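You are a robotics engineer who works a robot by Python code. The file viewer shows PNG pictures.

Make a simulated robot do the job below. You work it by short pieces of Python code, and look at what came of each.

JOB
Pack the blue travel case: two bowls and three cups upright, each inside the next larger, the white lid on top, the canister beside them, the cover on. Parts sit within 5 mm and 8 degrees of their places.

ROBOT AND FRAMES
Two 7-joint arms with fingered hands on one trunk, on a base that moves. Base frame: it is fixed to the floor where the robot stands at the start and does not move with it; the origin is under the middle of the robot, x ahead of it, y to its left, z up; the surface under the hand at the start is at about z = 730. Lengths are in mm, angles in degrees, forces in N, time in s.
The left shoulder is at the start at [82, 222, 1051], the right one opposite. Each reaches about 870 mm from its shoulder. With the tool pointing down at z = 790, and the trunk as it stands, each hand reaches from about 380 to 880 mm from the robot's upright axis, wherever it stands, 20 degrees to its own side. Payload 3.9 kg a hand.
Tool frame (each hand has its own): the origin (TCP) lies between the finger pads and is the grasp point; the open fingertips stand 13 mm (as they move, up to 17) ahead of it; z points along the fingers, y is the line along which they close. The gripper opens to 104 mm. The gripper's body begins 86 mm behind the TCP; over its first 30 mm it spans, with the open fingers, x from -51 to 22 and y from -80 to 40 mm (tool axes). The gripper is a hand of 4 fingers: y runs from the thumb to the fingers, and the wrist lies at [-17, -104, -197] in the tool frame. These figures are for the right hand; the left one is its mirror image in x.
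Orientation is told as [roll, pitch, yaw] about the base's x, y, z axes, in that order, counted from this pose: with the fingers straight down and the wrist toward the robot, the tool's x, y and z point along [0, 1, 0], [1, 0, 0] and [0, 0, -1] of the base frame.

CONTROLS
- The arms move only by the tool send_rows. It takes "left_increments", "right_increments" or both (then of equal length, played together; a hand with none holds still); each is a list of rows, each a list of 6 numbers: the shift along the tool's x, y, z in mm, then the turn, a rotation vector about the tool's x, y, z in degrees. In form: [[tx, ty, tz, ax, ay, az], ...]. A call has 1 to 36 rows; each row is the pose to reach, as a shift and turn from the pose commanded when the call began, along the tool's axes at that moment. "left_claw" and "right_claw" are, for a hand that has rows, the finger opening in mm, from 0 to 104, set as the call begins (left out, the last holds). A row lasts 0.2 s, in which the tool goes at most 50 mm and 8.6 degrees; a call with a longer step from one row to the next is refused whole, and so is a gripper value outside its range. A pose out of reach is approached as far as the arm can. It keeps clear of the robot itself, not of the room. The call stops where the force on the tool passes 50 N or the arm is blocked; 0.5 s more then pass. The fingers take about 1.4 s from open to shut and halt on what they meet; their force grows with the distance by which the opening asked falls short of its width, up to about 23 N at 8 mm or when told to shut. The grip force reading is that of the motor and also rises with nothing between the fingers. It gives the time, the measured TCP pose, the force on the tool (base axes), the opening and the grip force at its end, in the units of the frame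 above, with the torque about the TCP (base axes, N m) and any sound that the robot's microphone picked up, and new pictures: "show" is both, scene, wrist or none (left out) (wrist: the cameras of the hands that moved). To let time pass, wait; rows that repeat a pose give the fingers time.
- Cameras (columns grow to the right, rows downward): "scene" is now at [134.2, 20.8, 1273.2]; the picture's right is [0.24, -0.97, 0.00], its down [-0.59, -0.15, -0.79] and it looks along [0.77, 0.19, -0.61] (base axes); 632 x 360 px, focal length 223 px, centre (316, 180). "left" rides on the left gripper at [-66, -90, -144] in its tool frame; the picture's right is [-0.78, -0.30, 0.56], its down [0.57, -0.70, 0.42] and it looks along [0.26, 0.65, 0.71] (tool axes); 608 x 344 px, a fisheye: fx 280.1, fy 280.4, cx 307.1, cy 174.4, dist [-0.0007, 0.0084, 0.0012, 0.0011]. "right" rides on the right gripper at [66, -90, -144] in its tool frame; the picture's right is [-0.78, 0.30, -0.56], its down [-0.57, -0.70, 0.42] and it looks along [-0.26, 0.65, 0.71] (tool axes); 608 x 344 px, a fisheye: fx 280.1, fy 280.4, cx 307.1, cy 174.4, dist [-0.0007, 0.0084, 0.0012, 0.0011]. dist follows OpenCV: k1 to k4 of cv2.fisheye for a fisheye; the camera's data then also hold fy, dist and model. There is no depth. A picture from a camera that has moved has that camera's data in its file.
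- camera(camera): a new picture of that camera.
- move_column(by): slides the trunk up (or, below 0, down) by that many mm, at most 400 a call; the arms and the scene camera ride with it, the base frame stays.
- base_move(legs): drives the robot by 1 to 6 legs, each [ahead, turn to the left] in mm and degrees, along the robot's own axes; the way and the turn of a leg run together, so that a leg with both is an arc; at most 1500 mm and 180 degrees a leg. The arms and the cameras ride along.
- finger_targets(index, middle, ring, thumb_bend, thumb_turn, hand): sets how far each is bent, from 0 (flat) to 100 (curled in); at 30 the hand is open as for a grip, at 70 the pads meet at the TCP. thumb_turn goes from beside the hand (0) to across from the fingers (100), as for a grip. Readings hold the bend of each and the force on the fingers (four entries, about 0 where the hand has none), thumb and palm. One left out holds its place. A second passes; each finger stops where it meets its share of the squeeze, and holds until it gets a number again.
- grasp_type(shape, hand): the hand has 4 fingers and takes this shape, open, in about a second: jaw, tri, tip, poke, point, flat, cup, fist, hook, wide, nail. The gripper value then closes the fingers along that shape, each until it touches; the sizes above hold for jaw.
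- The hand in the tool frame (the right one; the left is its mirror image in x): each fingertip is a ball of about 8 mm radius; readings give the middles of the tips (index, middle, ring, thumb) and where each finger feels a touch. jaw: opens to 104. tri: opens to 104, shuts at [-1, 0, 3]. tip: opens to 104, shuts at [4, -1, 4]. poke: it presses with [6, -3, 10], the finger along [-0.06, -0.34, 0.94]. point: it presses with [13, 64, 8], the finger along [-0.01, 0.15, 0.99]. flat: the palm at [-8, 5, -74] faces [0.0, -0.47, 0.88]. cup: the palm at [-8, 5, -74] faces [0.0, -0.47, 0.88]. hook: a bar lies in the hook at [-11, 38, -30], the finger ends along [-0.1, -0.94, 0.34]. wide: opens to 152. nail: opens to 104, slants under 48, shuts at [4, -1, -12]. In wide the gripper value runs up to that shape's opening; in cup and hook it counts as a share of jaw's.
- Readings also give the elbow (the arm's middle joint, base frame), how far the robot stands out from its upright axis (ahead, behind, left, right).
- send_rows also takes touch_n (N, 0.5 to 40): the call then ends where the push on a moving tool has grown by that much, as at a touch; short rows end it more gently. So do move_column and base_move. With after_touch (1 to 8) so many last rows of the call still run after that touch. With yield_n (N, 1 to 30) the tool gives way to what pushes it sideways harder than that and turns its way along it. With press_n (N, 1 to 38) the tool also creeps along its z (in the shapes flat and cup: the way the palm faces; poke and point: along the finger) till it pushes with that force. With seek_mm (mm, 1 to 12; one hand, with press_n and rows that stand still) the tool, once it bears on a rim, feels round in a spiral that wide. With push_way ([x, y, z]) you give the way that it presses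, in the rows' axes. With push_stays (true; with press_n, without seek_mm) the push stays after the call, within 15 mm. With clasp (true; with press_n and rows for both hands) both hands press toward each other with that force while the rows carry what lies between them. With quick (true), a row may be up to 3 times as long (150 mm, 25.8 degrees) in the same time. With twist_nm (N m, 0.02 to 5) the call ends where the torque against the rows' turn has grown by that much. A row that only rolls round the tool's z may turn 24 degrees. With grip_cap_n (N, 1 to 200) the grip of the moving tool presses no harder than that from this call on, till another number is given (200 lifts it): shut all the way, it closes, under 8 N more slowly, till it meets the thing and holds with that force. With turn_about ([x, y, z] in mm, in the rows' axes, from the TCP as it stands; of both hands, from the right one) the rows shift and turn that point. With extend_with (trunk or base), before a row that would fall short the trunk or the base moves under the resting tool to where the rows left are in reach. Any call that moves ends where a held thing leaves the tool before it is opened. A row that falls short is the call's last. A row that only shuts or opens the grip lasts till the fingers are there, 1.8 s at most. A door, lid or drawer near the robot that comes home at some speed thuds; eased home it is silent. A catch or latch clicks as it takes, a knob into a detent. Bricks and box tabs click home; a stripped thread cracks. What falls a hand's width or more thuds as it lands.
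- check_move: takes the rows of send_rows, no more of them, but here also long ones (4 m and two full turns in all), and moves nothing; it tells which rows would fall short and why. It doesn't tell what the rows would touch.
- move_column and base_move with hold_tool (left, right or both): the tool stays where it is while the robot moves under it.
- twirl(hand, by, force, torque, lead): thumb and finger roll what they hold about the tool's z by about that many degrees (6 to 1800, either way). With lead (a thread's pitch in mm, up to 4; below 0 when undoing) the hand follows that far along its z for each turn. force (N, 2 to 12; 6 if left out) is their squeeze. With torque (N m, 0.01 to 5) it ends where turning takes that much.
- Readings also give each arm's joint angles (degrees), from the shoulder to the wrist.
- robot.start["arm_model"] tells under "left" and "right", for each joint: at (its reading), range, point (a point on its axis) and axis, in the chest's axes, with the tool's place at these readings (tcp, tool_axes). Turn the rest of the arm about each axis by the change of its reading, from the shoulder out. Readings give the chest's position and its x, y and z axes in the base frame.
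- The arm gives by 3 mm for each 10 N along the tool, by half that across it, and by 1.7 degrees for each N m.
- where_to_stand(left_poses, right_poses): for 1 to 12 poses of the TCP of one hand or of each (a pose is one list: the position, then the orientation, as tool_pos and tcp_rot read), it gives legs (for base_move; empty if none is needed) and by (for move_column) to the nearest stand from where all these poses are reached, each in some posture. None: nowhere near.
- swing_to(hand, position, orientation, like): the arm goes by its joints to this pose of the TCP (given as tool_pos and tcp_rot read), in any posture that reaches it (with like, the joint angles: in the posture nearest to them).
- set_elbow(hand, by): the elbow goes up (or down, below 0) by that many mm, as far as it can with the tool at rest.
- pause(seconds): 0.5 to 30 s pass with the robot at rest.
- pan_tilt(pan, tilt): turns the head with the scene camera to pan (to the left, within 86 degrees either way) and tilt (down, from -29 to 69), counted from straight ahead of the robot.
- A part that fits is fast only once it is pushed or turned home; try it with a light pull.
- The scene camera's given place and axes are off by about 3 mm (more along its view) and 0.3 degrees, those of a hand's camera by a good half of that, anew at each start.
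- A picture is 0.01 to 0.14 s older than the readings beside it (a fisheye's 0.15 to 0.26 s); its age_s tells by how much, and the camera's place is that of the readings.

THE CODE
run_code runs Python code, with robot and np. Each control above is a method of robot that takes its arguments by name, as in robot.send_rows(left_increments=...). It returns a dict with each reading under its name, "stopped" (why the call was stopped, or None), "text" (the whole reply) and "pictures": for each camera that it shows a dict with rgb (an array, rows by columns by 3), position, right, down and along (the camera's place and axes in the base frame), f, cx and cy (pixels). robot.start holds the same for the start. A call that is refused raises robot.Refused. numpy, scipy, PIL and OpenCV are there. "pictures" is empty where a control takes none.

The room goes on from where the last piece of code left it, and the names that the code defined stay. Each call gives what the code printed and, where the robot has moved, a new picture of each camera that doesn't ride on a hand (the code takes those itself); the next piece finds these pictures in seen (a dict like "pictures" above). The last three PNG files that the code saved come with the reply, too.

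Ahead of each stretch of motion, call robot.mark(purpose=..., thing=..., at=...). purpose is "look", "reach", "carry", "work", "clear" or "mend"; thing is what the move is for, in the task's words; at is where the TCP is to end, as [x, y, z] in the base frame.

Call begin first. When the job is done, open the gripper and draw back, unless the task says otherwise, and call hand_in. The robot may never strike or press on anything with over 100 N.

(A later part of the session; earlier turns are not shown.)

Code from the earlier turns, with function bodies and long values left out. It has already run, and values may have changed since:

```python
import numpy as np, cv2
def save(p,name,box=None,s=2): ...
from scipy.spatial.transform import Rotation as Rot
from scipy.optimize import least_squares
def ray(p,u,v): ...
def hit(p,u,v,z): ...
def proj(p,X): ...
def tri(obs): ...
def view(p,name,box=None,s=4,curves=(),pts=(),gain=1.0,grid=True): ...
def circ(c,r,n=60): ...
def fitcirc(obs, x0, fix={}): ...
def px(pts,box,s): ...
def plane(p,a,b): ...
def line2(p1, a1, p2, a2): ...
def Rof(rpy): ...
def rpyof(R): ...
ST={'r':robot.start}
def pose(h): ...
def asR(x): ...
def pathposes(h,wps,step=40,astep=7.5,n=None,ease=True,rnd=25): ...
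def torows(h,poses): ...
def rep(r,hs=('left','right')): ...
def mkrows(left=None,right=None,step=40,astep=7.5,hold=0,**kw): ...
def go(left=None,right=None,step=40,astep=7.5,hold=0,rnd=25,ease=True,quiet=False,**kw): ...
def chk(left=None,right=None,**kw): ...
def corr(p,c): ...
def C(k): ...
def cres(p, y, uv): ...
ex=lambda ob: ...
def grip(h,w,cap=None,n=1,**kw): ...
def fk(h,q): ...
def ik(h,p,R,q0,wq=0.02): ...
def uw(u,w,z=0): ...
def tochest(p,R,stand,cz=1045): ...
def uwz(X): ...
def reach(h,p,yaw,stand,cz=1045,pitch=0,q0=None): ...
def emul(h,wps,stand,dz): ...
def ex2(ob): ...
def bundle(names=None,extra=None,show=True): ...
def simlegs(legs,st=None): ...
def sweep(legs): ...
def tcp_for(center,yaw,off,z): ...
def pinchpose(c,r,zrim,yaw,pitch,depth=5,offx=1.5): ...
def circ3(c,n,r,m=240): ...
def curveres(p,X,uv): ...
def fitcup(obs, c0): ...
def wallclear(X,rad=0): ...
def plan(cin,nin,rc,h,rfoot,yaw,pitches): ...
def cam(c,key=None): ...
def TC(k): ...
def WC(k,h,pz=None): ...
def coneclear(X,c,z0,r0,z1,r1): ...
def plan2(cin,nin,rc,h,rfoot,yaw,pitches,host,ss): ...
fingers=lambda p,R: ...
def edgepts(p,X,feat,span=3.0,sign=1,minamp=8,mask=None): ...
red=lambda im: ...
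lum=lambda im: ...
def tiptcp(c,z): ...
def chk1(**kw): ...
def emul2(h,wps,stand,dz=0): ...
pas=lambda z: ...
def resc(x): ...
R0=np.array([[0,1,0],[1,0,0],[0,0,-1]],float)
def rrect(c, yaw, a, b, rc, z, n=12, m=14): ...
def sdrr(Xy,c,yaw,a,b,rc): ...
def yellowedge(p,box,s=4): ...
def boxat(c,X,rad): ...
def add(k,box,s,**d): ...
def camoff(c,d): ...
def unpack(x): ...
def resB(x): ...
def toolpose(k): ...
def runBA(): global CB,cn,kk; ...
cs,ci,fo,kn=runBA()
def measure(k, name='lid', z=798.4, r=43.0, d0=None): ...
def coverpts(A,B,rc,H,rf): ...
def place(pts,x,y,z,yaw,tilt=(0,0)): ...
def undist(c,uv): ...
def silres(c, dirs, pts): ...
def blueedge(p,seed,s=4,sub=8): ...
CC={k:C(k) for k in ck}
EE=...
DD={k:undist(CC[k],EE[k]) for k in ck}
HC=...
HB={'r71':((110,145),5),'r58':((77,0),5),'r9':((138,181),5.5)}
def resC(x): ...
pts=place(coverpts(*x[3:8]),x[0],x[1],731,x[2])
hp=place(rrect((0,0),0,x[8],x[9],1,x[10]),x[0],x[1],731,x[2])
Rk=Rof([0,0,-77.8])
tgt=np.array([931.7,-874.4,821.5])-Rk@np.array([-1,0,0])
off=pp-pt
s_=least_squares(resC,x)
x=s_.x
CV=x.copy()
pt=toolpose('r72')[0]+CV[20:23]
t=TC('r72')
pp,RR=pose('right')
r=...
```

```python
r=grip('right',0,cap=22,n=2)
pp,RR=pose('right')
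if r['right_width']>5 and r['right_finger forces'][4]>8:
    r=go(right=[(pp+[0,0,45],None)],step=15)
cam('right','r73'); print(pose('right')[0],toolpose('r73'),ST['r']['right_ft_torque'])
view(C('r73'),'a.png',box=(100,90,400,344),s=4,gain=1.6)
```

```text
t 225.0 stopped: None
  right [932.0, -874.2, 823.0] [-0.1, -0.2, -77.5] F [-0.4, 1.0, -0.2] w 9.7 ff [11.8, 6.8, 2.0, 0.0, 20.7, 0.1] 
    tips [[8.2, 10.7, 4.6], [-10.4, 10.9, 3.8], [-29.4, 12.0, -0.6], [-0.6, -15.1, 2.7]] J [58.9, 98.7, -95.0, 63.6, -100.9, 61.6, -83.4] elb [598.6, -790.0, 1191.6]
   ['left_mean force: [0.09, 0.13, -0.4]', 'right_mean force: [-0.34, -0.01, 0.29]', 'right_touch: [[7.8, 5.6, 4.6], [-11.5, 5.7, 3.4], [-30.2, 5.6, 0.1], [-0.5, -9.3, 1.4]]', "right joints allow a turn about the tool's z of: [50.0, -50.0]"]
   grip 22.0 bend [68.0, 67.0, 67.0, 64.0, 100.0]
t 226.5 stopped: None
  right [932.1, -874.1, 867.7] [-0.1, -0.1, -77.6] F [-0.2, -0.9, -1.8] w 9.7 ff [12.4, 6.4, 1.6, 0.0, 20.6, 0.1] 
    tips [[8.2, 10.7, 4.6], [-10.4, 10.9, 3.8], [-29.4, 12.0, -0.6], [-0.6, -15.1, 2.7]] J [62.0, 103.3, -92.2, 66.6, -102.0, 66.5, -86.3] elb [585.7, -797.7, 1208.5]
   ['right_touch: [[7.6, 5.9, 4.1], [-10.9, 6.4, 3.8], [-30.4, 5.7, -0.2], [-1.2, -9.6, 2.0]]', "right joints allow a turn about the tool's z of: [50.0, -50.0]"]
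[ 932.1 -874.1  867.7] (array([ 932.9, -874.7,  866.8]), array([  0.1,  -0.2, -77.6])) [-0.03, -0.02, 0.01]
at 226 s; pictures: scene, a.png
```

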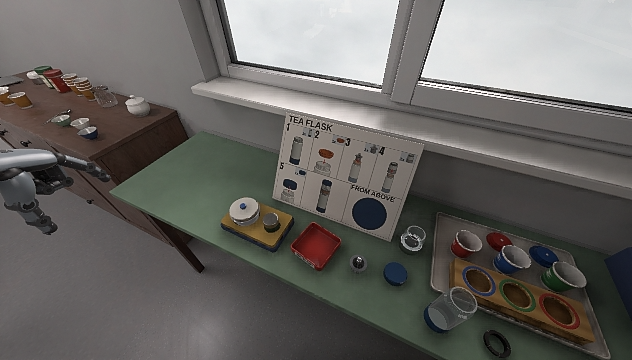

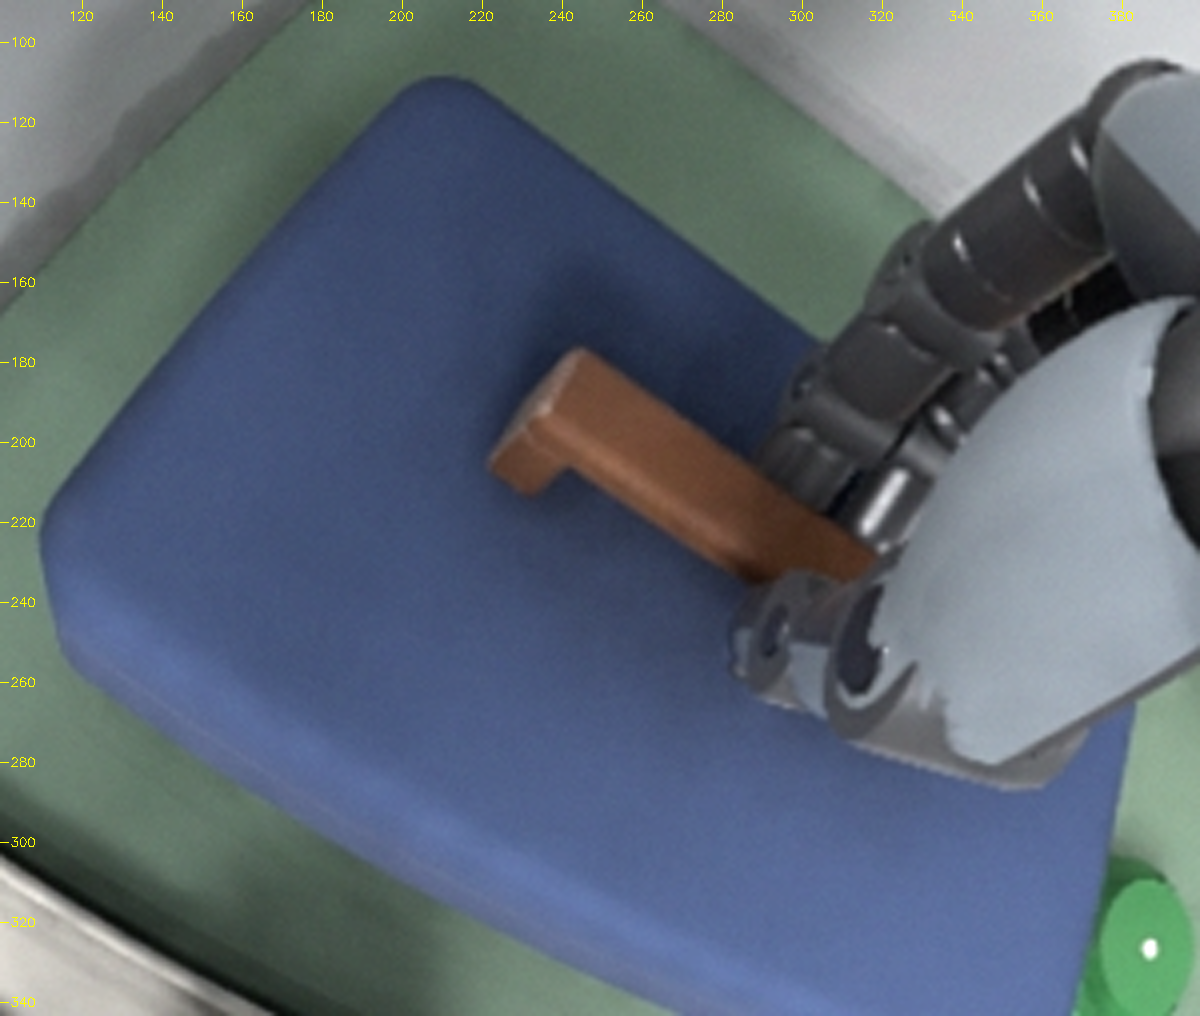

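```python
CP=coverpts(*CV[3:8])
def fitheld(k,sil,hcs,box,s,x0=(0,0,0,0,0,0)):
    # pose of the cover in the tool frame; cover frame: x across, y along, z up. tool = (y_c, x_c, -z_c)
    t=TC(k); dirs=undist(t,px(sil,box,s))
    def totool(pts,x):
        q=place(pts-[0,0,CV[10]],x[0],x[1],x[2],x[5],(x[3],x[4])); return q@R0
    def res(x):
        out=list(silres(t,dirs,totool(CP,x))/0.5)
        for (sx,sy),uv in hcs: out+=list((proj(t,totool(np.array([[sx*CV[8],sy*CV[9],CV[10]]]),x))[0]-px([uv],box,s)[0])/0.8)
        return np.array(out)
    s_=least_squares(res,x0); J=s_.jac; print(k,s_.x,'sd',np.sqrt(np.diag(np.linalg.inv(J.T@J))),'rms',np.sqrt(np.mean(s_.fun**2)))
    return s_.x
h72=fitheld('r72',[(322,73),(365,88),(480,167),(600,256),(675,312),(285,88),(200,183),(100,298),(10,408),(10,702),(120,775),(260,858),(420,940),(560,1005),(1003,740),(980,860),(955,990)],HC['r72'],(130,90),4)
S73=[(443,74),(485,89),(600,173),(720,262),(815,335),(405,90),(320,182),(220,297),(120,415),(55,495),(40,540),(58,640),(80,675),(160,732),(300,820),(450,907),(640,1000),(1135,715),(1110,840),(1075,990)]
h73=fitheld('r73',S73,[((1,1),(580,349)),((-1,1),(541,412))],(100,90),4)
wp=[(uw(695,-1040,950),[0,0,-74]),(uw(650,-870,1005),[0,0,-42]),(uw(610,-680,1008),[0,0,-8]),(uw(575,-380,985),[0,0,10]),([545.4,44.4,945],[0,0,12])]
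ps=pathposes('right',wp,45,7.5); print(len(ps))
for q,Q in ps[::2]:
    X=q+(np.c_[CP[:,1],CP[:,0],CV[10]-CP[:,2]])@Q.T; Uu=np.array([uwz(v) for v in X])
    m=(Uu[:,1]>-500)&(Uu[:,1]<-40)
    card=(655+(Uu[m,2]-731)*140/270-Uu[m,0]).min() if m.any() else 999
    print(np.round(uwz(q)),'umax %.0f zmin %.0f card %.0f'%(Uu[:,0].max(),Uu[:,2].min(),card))
print(chk1(right=wp,step=45))
```

```text
r72 [-1.5 -0.2  1.1 -0.  -0.1 -0.1] sd [0.5 0.2 0.3 0.2 0.3 0.2] rms 0.7214042516675012
r73 [-3.3 -0.1  2.4 -0.   0.5 -0.8] sd [0.4 0.2 0.3 0.2 0.3 0.2] rms 0.6712910212862634
26
[  702. -1059.   890.] umax 805 zmin 799 card 999
[  689. -1019.   957.] umax 798 zmin 865 card 999
[ 669. -942.  982.] umax 784 zmin 890 card 999
[ 649. -864. 1004.] umax 765 zmin 913 card 999
[ 632. -783. 1006.] umax 741 zmin 915 card 999
[ 615. -702. 1008.] umax 712 zmin 916 card 999
[ 603. -618. 1003.] umax 691 zmin 912 card 999
[ 593. -532.  997.] umax 675 zmin 905 card 71
[ 583. -446.  990.] umax 657 zmin 899 card 85
[ 573. -360.  982.] umax 641 zmin 891 card 97
[ 563. -274.  971.] umax 631 zmin 879 card 101
[ 553. -188.  959.] umax 620 zmin 868 card 106
[ 543. -102.  948.] umax 609 zmin 856 card 112
every row is in reach
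at 226 s; pictures: scene
```

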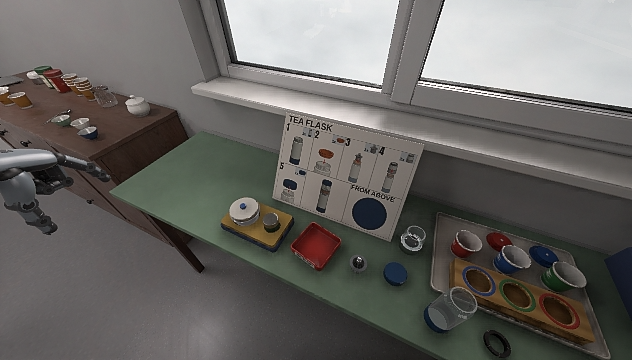

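```python
wp[-1]=([547.5,45,935],[0,0,12.6])
r=go(right=wp,step=40)
cam('right','r74'); cam('scene','s74'); print(pose('right')[0],toolpose('r74'))
view(C('r74'),'a.png',box=(70,90,400,344),s=4,gain=1.4,curves=[rrect(fo[:2],*fo[2:],765.3)])
view(C('s74'),'b.png',box=(190,140,320,265),s=8,gain=1.5,curves=[rrect(fo[:2],*fo[2:],765.3)])
```

```text
t 232.5 stopped: None
  right [548.4, 44.5, 933.0] [-0.2, -0.5, 12.5] F [0.1, -0.1, -1.8] w 9.1 ff [12.2, 5.8, 1.3, 0.0, 19.3, 0.0] 
    tips [[8.2, 10.7, 4.6], [-10.4, 10.9, 3.8], [-30.0, 10.5, -1.7], [-0.5, -15.3, 2.7]] J [103.6, -5.1, -78.4, 49.1, -117.0, 88.0, -87.2] elb [547.5, -318.7, 1182.8]
   ['right_touch: [[7.1, 6.8, 3.9], [-10.4, 5.7, 2.8], [-30.1, 5.2, -1.1], [0.4, -10.1, 2.6]]', "right joints allow a turn about the tool's z of: [0.0, -70.0]"]
[548.4  44.5 933. ] (array([547.8,  43.7, 932.1]), array([-0.2, -0.5, 12.5]))
at 232 s; pictures: scene, a.png, b.png
```

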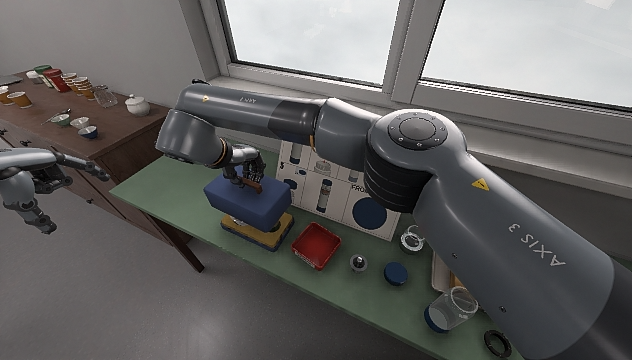

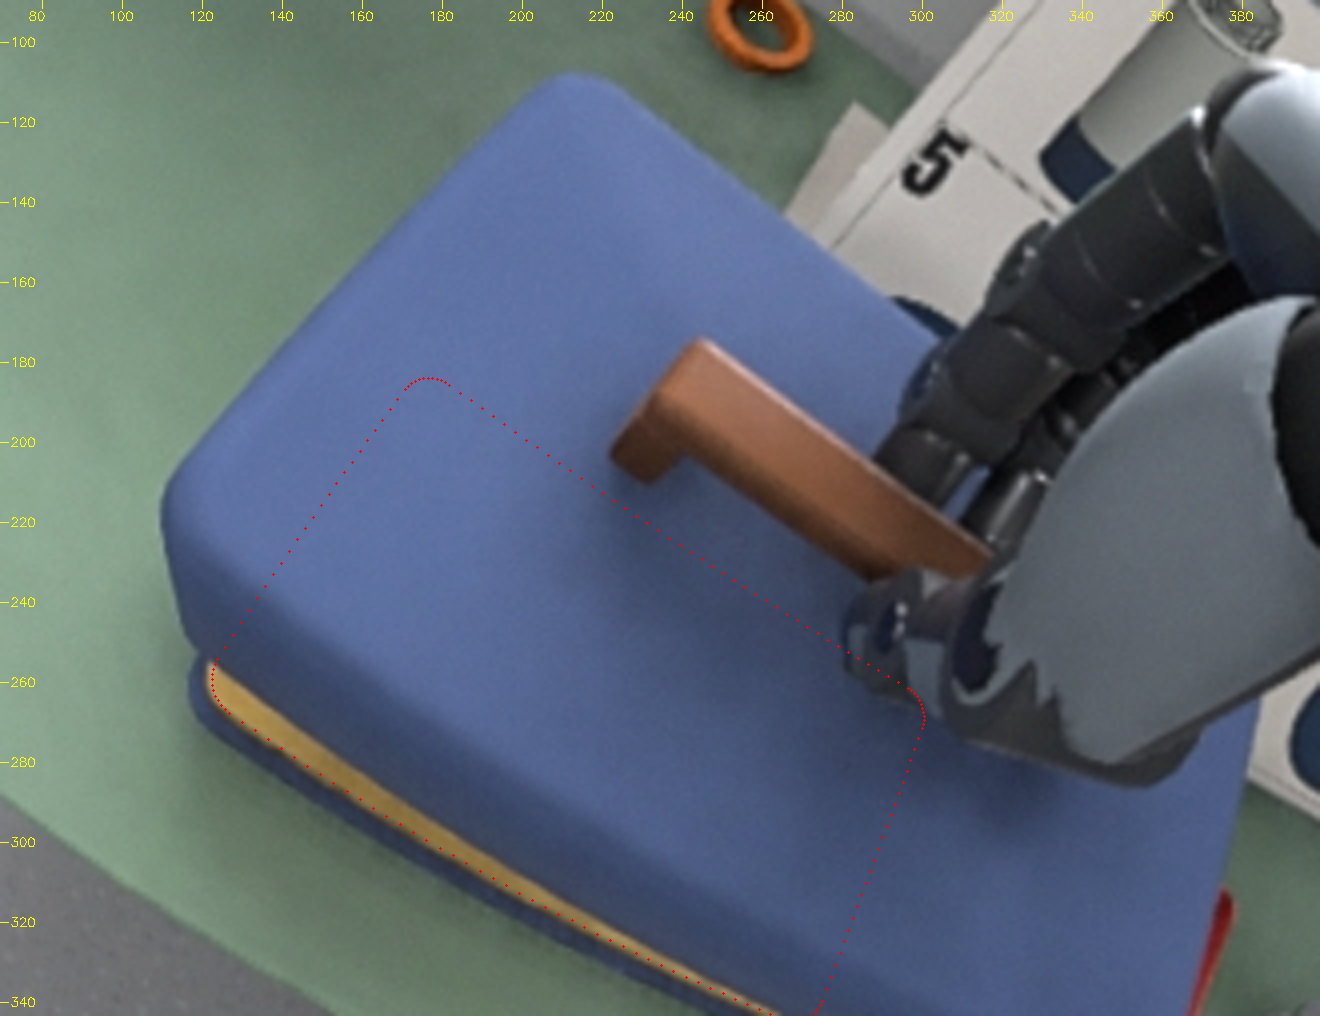

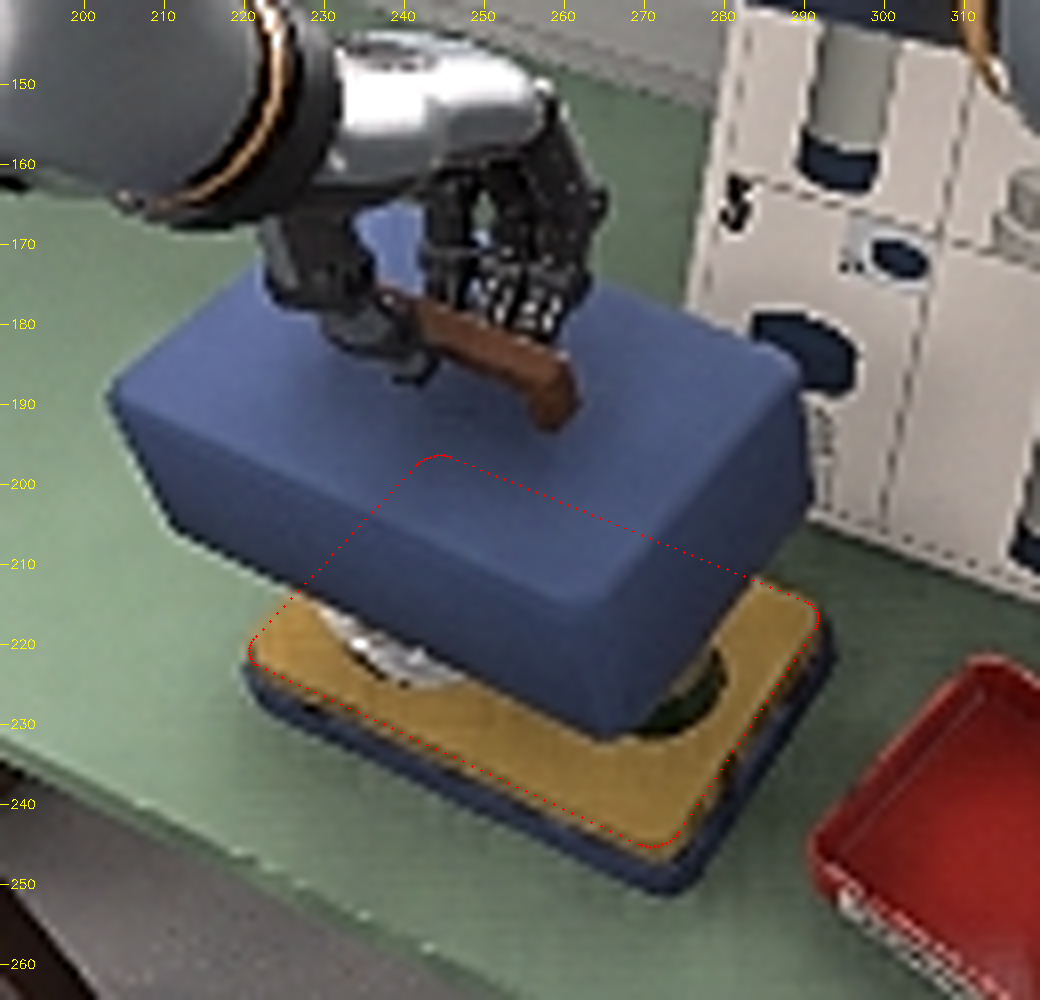

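```python
S74=[(575,72),(615,88),(700,152),(790,220),(880,288),(535,88),(450,175),(350,280),(250,388),(180,468),(161,515),(175,590),(188,640),(215,660),(300,727),(400,800),(500,868),(600,925),(700,978),(770,1010),(1257,720),(1235,820),(1195,990)]
h74=fitheld('r74',S74,[((1,1),(703,339)),((-1,1),(662,398))],(70,90),4)
def totool(pts,x): return place(pts-[0,0,CV[10]],x[0],x[1],x[2],x[5],(x[3],x[4]))@R0
def coverworld(h,p_,rpy,pts=None):
    return p_+totool(CP if pts is None else pts,h)@Rof(rpy).T
def coverpose(h,p_,rpy):
    Z=coverworld(h,p_,rpy,np.array([[0,0,0],[1,0,0],[0,1,0],[0,0,1.]])); M=(Z[1:]-Z[0]).T
    return Z[0],Rot.from_matrix(M).as_euler('xyz',degrees=True)
p_,rpy=toolpose('r74'); p_=(p_+pose('right')[0])/2
print('rim centre, rpy',coverpose(h74,p_,rpy),'foam',fo)
Xw=coverworld(h74,p_,rpy)
view(TC('r74'),'a.png',box=(70,90,400,344),s=4,gain=1.4,curves=[totool(CP,h74)])
view(C('s74'),'b.png',box=(190,160,305,260),s=10,gain=1.5,curves=[Xw,rrect(fo[:2],*fo[2:],765.3)])
```

```text
r74 [-2.8  0.9  2.4 -0.7  0.7 -2.9] sd [0.4 0.2 0.3 0.2 0.3 0.2] rms 0.9375982512004815
rim centre, rpy (array([545. ,  42.9, 843.5]), array([-0.9,  0.2,  9.6])) foam [545.3  44.3  12.   58.6  97.8  10. ]
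at 232 s; pictures: a.png, b.png
```

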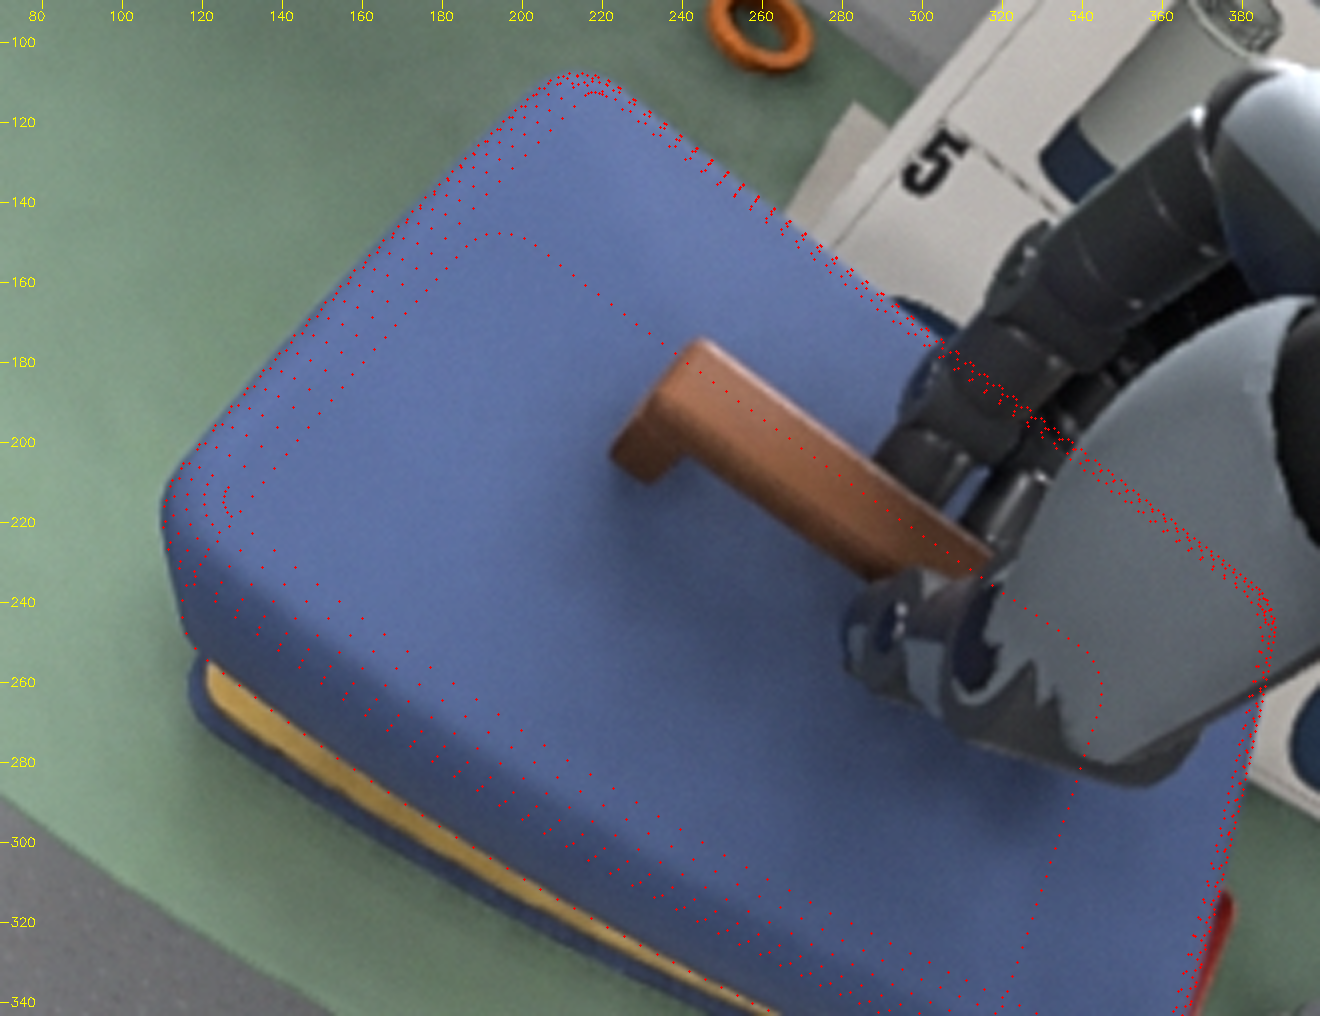

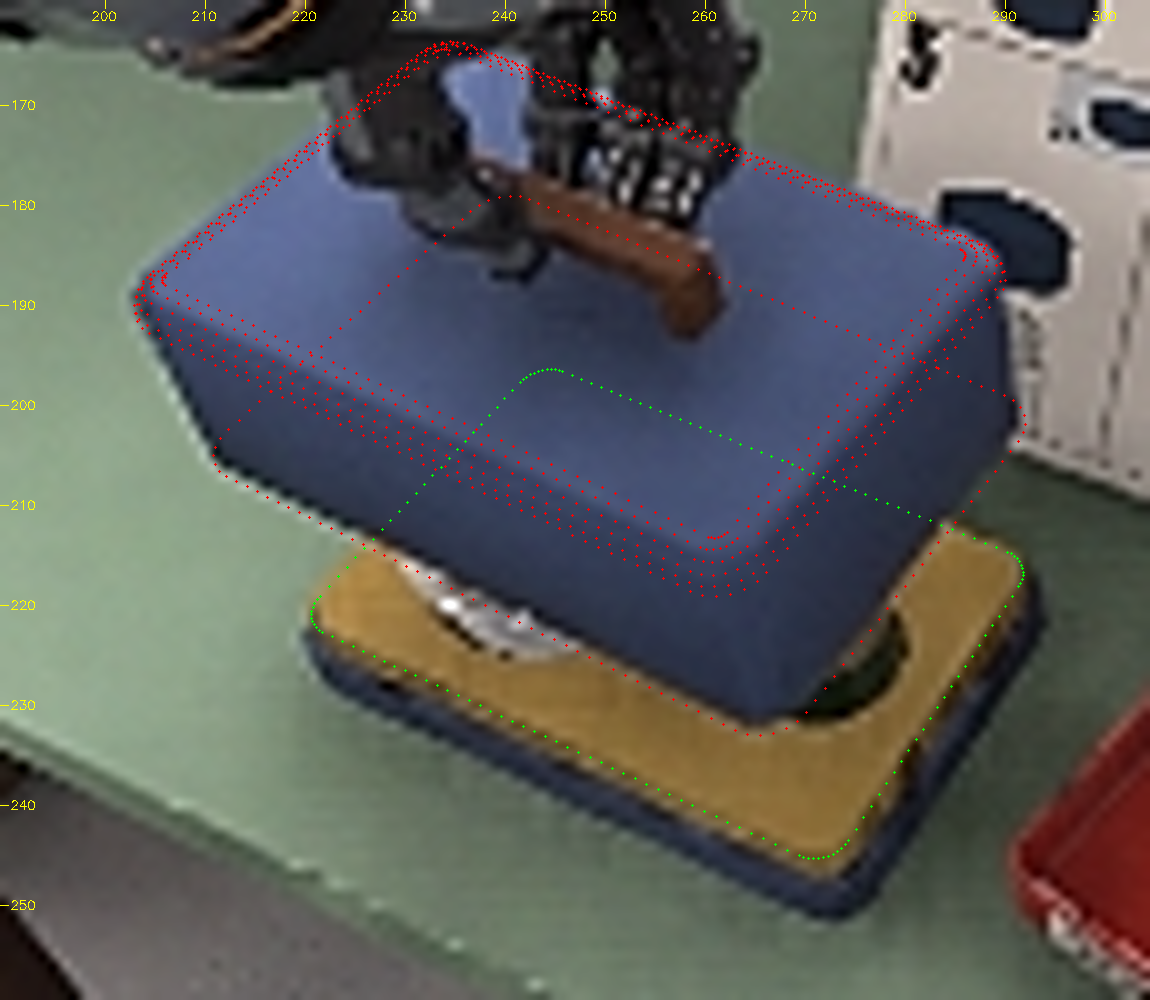

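```python
def toolfor(h,c,yaw):
    # tool pose that puts the cover's rim centre at c, level, with this yaw
    Z=totool(np.array([[0,0,0],[1,0,0],[0,1,0],[0,0,1.]]),h); M=(Z[1:]-Z[0]).T   # cover axes in the tool frame
    Rt=Rot.from_euler('z',yaw,degrees=True).as_matrix()@M.T
    return np.array(c)-Rt@Z[0],Rt
q,Q=toolfor(h74,[545.3,44.0,773.5],12.0); print(q,Rot.from_matrix(Q@R0.T).as_euler('xyz',degrees=True))
off=pose('right')[0]-p_
wp=[(q+off+[0,0,50],Q),(q+off,Q)]
print(chk1(right=wp,step=14))
r=go(right=wp,step=14,rnd=0)
cam('right','r75'); cam('scene','s75'); print(pose('right')[0],toolpose('r75'))
view(C('r75'),'a.png',box=(70,90,400,344),s=4,gain=1.4)
view(C('s75'),'b.png',box=(200,170,305,260),s=11,gain=1.6)
```

```text
[548.3  43.9 862.5] [ 0.7 -0.7 14.9]
every row is in reach
t 234.7 stopped: None
  right [547.3, 45.0, 865.3] [0.8, -0.3, 15.0] F [-0.3, -0.3, -1.3] w 8.3 ff [12.3, 6.1, 1.7, 0.0, 20.1, 0.0] 
    tips [[8.2, 10.7, 4.6], [-10.4, 10.9, 3.8], [-30.0, 10.5, -1.7], [-0.2, -14.9, 2.9]] J [97.7, -7.0, -83.5, 49.3, -120.0, 81.1, -84.6] elb [547.9, -317.9, 1147.1]
   ['right_touch: [[7.5, 5.4, 3.7], [-10.7, 5.9, 3.7], [-29.9, 5.1, -0.8], [1.0, -9.8, 2.9]]', "right joints allow a turn about the tool's z of: [0.0, -70.0]"]
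[547.3  45.  865.3] (array([548.3,  44.8, 862.7]), array([ 0.8, -0.5, 14.9]))
at 235 s; pictures: scene, a.png, b.png
```

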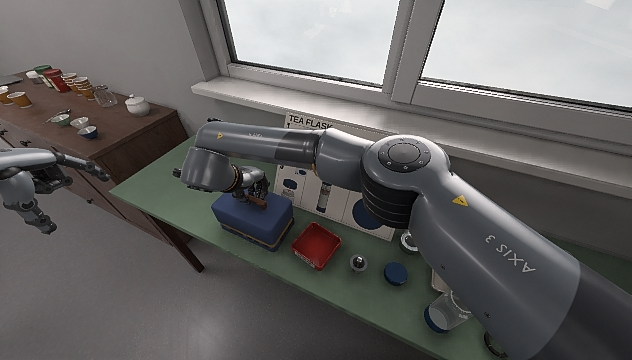

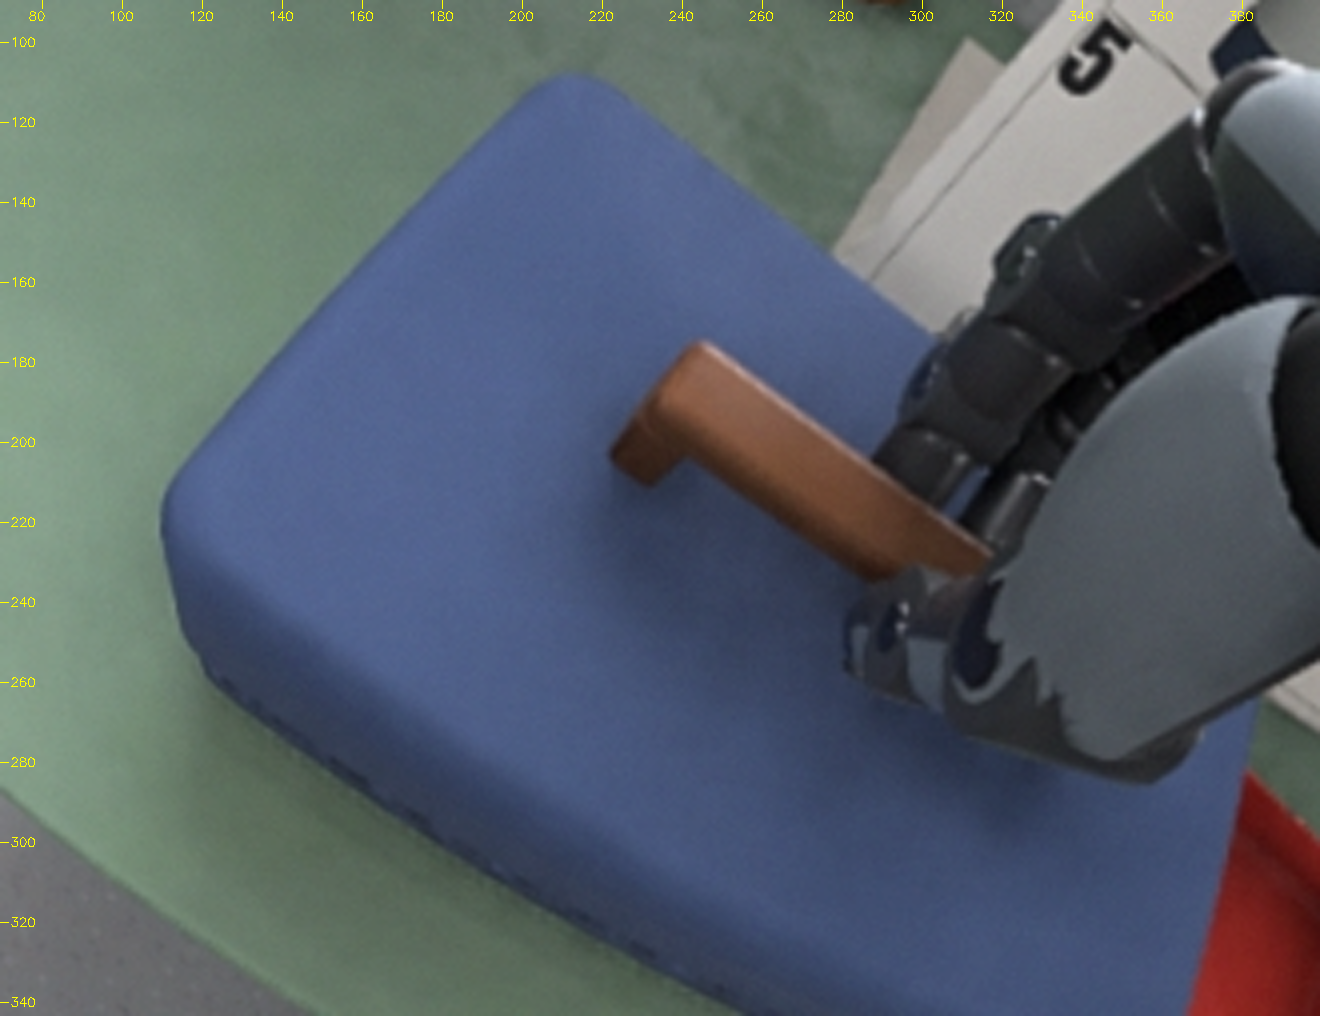

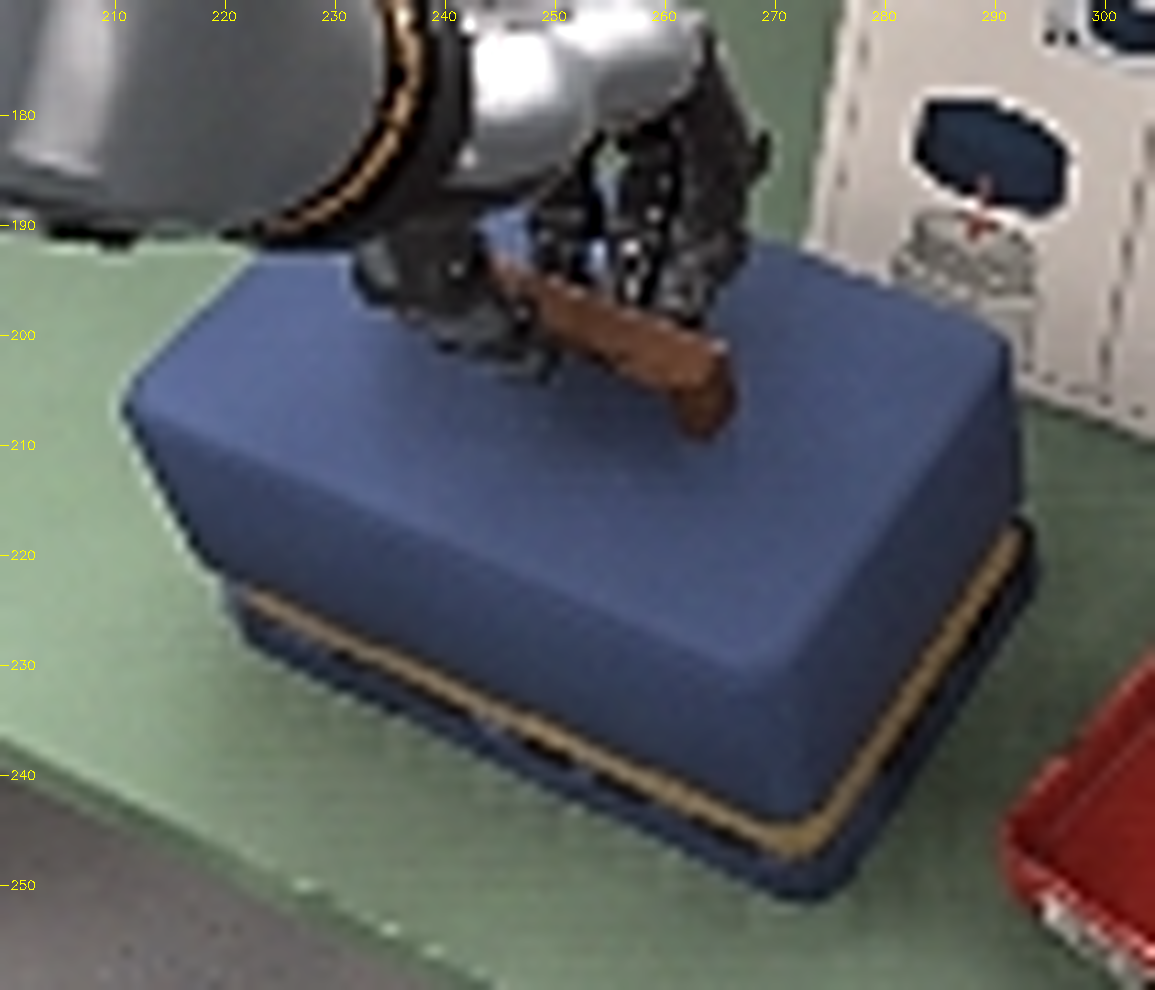

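```python
sc=C('s75'); s67=C('s67')
covs=px([(250,255),(190,320),(135,385),(122,412),(160,490),(200,560),(225,580),(300,610),(450,674),(600,742),(740,808),(785,820),(825,800),(880,712),(950,602),(1005,525),(1022,490),(1017,410),(1008,345),(980,322),(900,290),(810,257)],(200,170),11)
bas=px([(228,610),(245,643),(350,695),(500,770),(650,838),(780,898),(815,902),(850,880),(920,770),(990,665),(1037,580),(1035,535)],(200,170),11)
d1=undist(sc,covs); d2=undist(sc,bas)
def basepts(A,B,rc,H): return np.vstack([rrect((0,0),0,B,A,rc,0,n=7),rrect((0,0),0,B,A,rc,H,n=7)])
s1=least_squares(lambda x:np.r_[silres(sc,d1,place(CP,x[0],x[1],x[2],x[3])),(x[2]-774.5)/1.5],[545,44,774,12]); print('cover',s1.x,np.abs(s1.fun).mean())
for zz in (772,774,776):
    s1=least_squares(lambda x:silres(sc,d1,place(CP,x[0],x[1],zz,x[2])),[545,44,12]); print('cover z',zz,s1.x,np.abs(s1.fun).mean())
s2=least_squares(lambda x:silres(sc,d2,place(basepts(103.1,63.5,12.8,x[3]),x[0],x[1],731,x[2])),[545,44,12,22]); print('base',s2.x,np.abs(s2.fun).mean())
p_,rpy=toolpose('r75'); p_=(p_+pose('right')[0])/2; print(coverpose(h74,p_,rpy))
view(sc,'b.png',box=(200,170,305,260),s=11,gain=1.6,curves=[coverworld(h74,p_,rpy)[:200],rrect(fo[:2],*fo[2:],765.3),rrect(fo[:2],12,63.5,103.1,12.8,731),rrect(fo[:2],12,63.5,103.1,12.8,753)])
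c=WC('r75','right',(p_,Rof(rpy)))
view(c,'a.png',box=(100,210,280,344),s=7,gain=2.2,curves=[coverworld(h74,p_,rpy)[:170],rrect(fo[:2],12,63.5,103.1,12.8,731),rrect(fo[:2],12,63.5,103.1,12.8,753)])
```

```text
cover [547.1  49.9 772.1  12.5] 0.7734641816717651
cover z 772 [547.1  50.   12.5] 0.7327939396569545
cover z 774 [546.5  48.8  12.4] 0.8502274109951338
cover z 776 [545.9  47.6  12.2] 0.9797503287003831
base [547.1  47.8  12.5 622.7] 0.22359647882366387
(array([544.3,  45. , 775. ]), array([ 0.1,  0.3, 12. ]))
at 235 s; pictures: b.png, a.png
```

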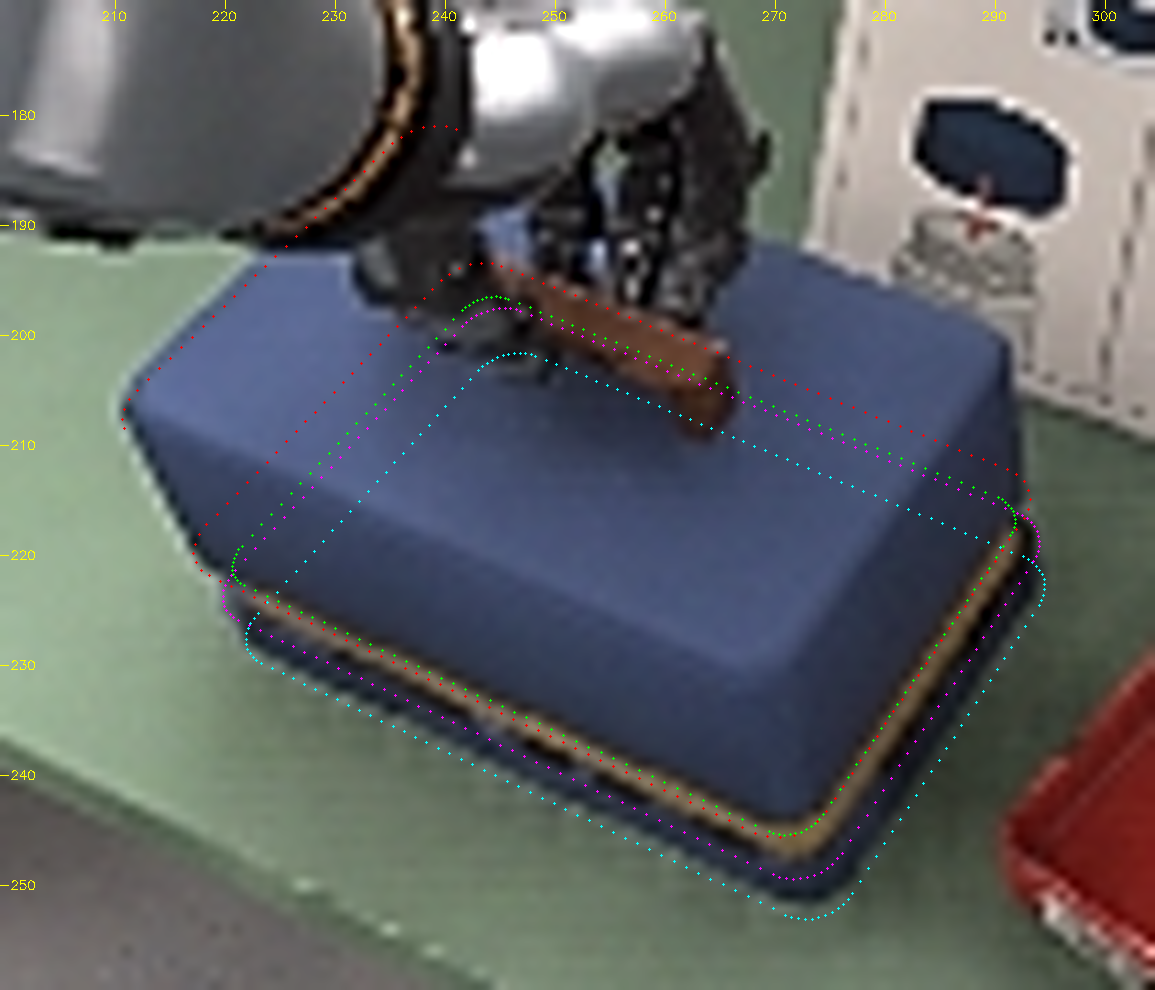

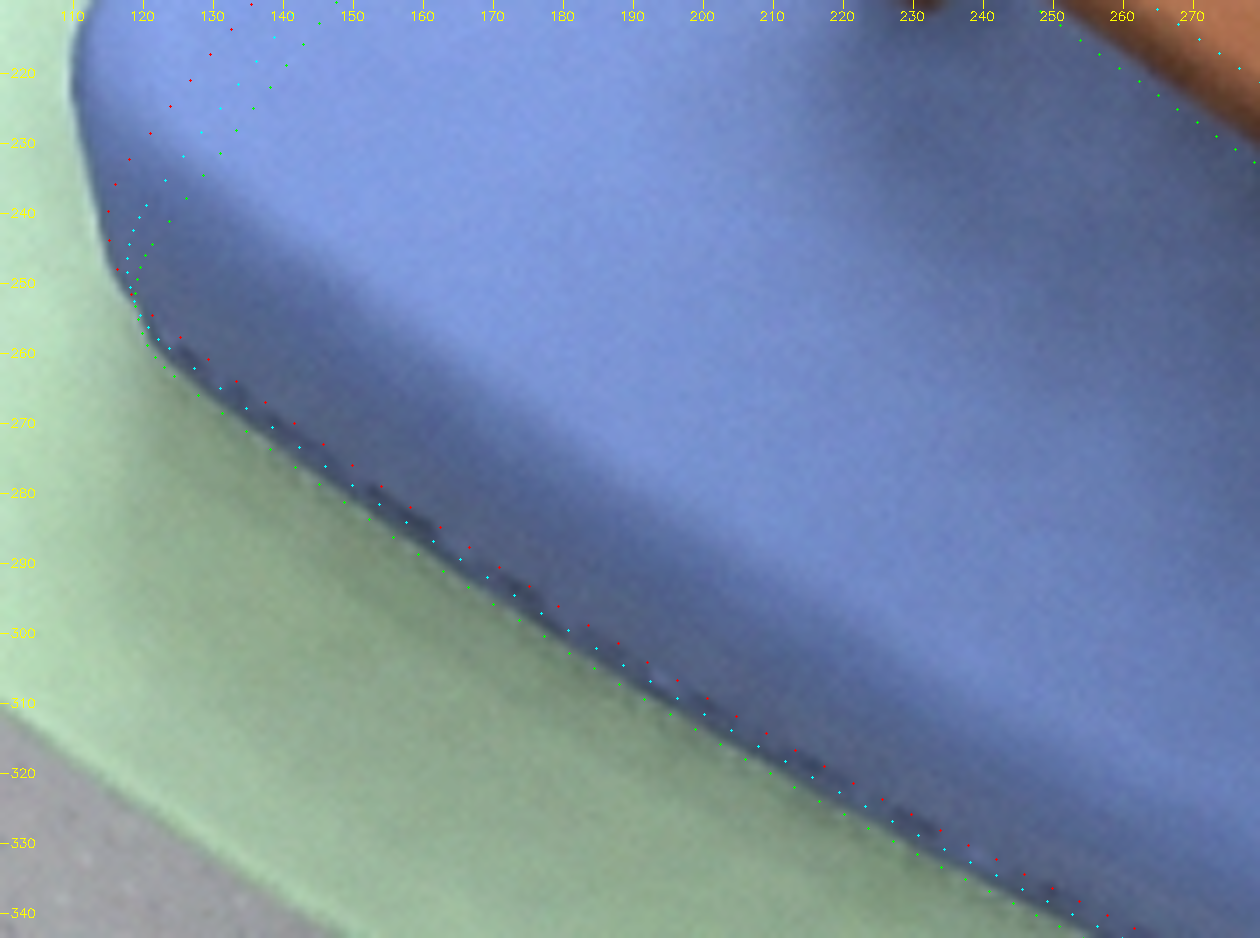

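```python
pp,RR=pose('right'); d=np.array([0.9,-0.6,0])
r=go(right=[(pp+d+[0,0,-4],None),(pp+d+[0,0,-32],None)],step=3.5,rnd=0,touch_n=4)
cam('right','r76'); cam('scene','s76'); print(pose('right')[0],toolpose('r76'))
view(C('s76'),'b.png',box=(200,170,305,260),s=11,gain=1.6)
```

```text
t 237.1 stopped: stopped in row 9 (right hand): the force on the tool changed by as much as was asked; the commanded pose now lies on the row's line, as far along as the tool got
  right [547.7, 45.8, 842.0] [0.8, -0.4, 14.9] F [-1.1, -0.9, 0.0] w 8.3 ff [12.7, 6.5, 1.7, 0.0, 21.8, 0.0] 
    tips [[8.2, 10.7, 4.6], [-10.4, 10.9, 3.8], [-30.0, 10.5, -1.7], [-2.0, -14.4, 3.3]] J [95.9, -8.7, -85.1, 47.3, -120.8, 79.3, -84.1] elb [538.2, -314.3, 1135.6]
   ['right_touch: [[8.1, 6.7, 4.2], [-11.4, 6.1, 4.0], [-30.6, 4.9, -0.8], [-0.9, -10.0, 2.3]]', "right joints allow a turn about the tool's z of: [0.0, -70.0]", "stopped in row 9 (right hand): the force on the tool changed by as much as was asked; the commanded pose now lies on the row's line, as far along as the tool got"]
[547.7  45.8 842. ] (array([548.9,  45. , 840.7]), array([ 0.9, -0.5, 14.8]))
at 237 s; pictures: scene, b.png
```

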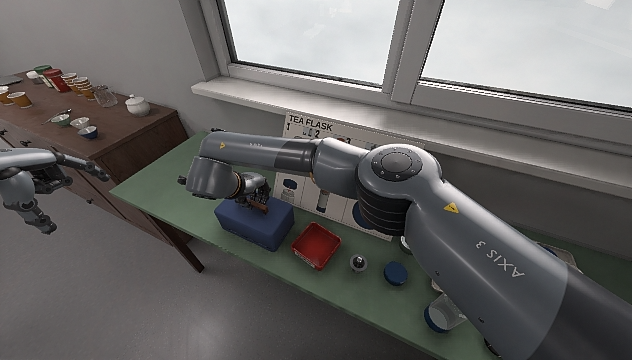

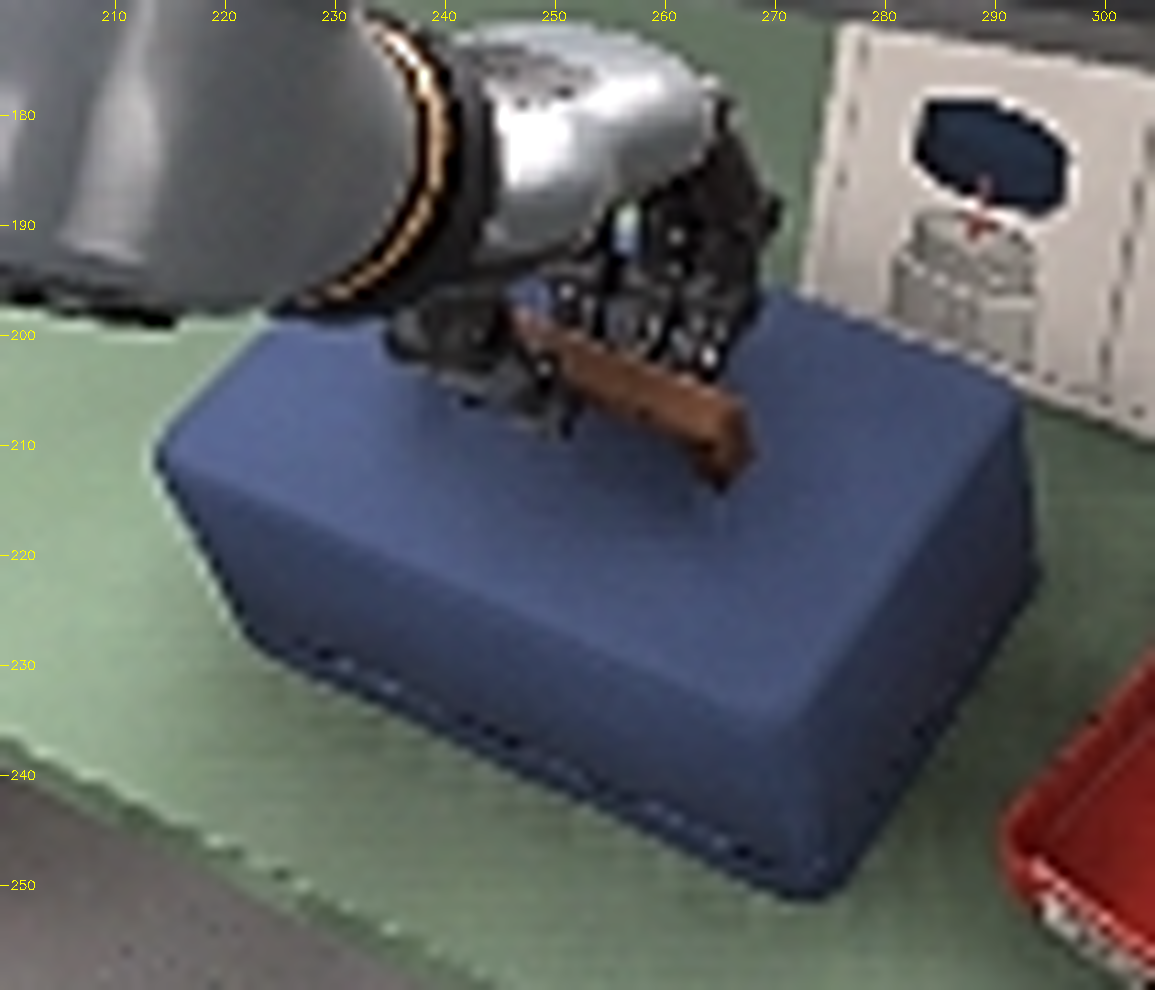

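```python
pp,RR=pose('right')
robot.mark(purpose='work',thing='cover',at=[548,45,839])
r=robot.send_rows(right_increments=[[0,0,0,0,0,0]]*6,press_n=14); ST['r']=r; rep(r,['right']); print(r['right_ft_torque'])
cam('right','r77'); cam('scene','s77'); print(pose('right')[0],toolpose('r77'))
view(C('s77'),'b.png',box=(200,170,305,260),s=11,gain=1.8)
view(C('r77'),'a.png',box=(70,90,400,344),s=4,gain=1.6)
```

```text
t 238.4 stopped: None
  right [548.4, 43.8, 841.0] [1.0, -0.5, 15.0] F [-1.7, 1.1, 11.8] w 8.5 ff [13.2, 7.4, 1.8, 0.0, 24.0, 0.0] 
    tips [[8.2, 10.7, 4.6], [-10.4, 10.9, 3.8], [-30.0, 10.5, -1.7], [-2.0, -14.4, 3.3]] J [95.7, -8.7, -85.3, 47.1, -120.9, 79.0, -84.0] elb [543.2, -315.3, 1136.8]
   ['left_mean force: [-0.1, 0.07, -0.13]', 'right_mean force: [-1.87, -0.03, 8.83]', 'right_touch: [[7.7, 5.6, 4.0], [-11.1, 5.5, 3.7], [-30.3, 5.4, -1.0], [-0.9, -9.6, 3.0]]', "right joints allow a turn about the tool's z of: [0.0, -70.0]"]
[-0.05, -0.01, -0.12]
[548.4  43.8 841. ] (array([548.1,  43.7, 839.5]), array([ 1. , -0.5, 14.8]))
at 238 s; pictures: scene, b.png, a.png
```

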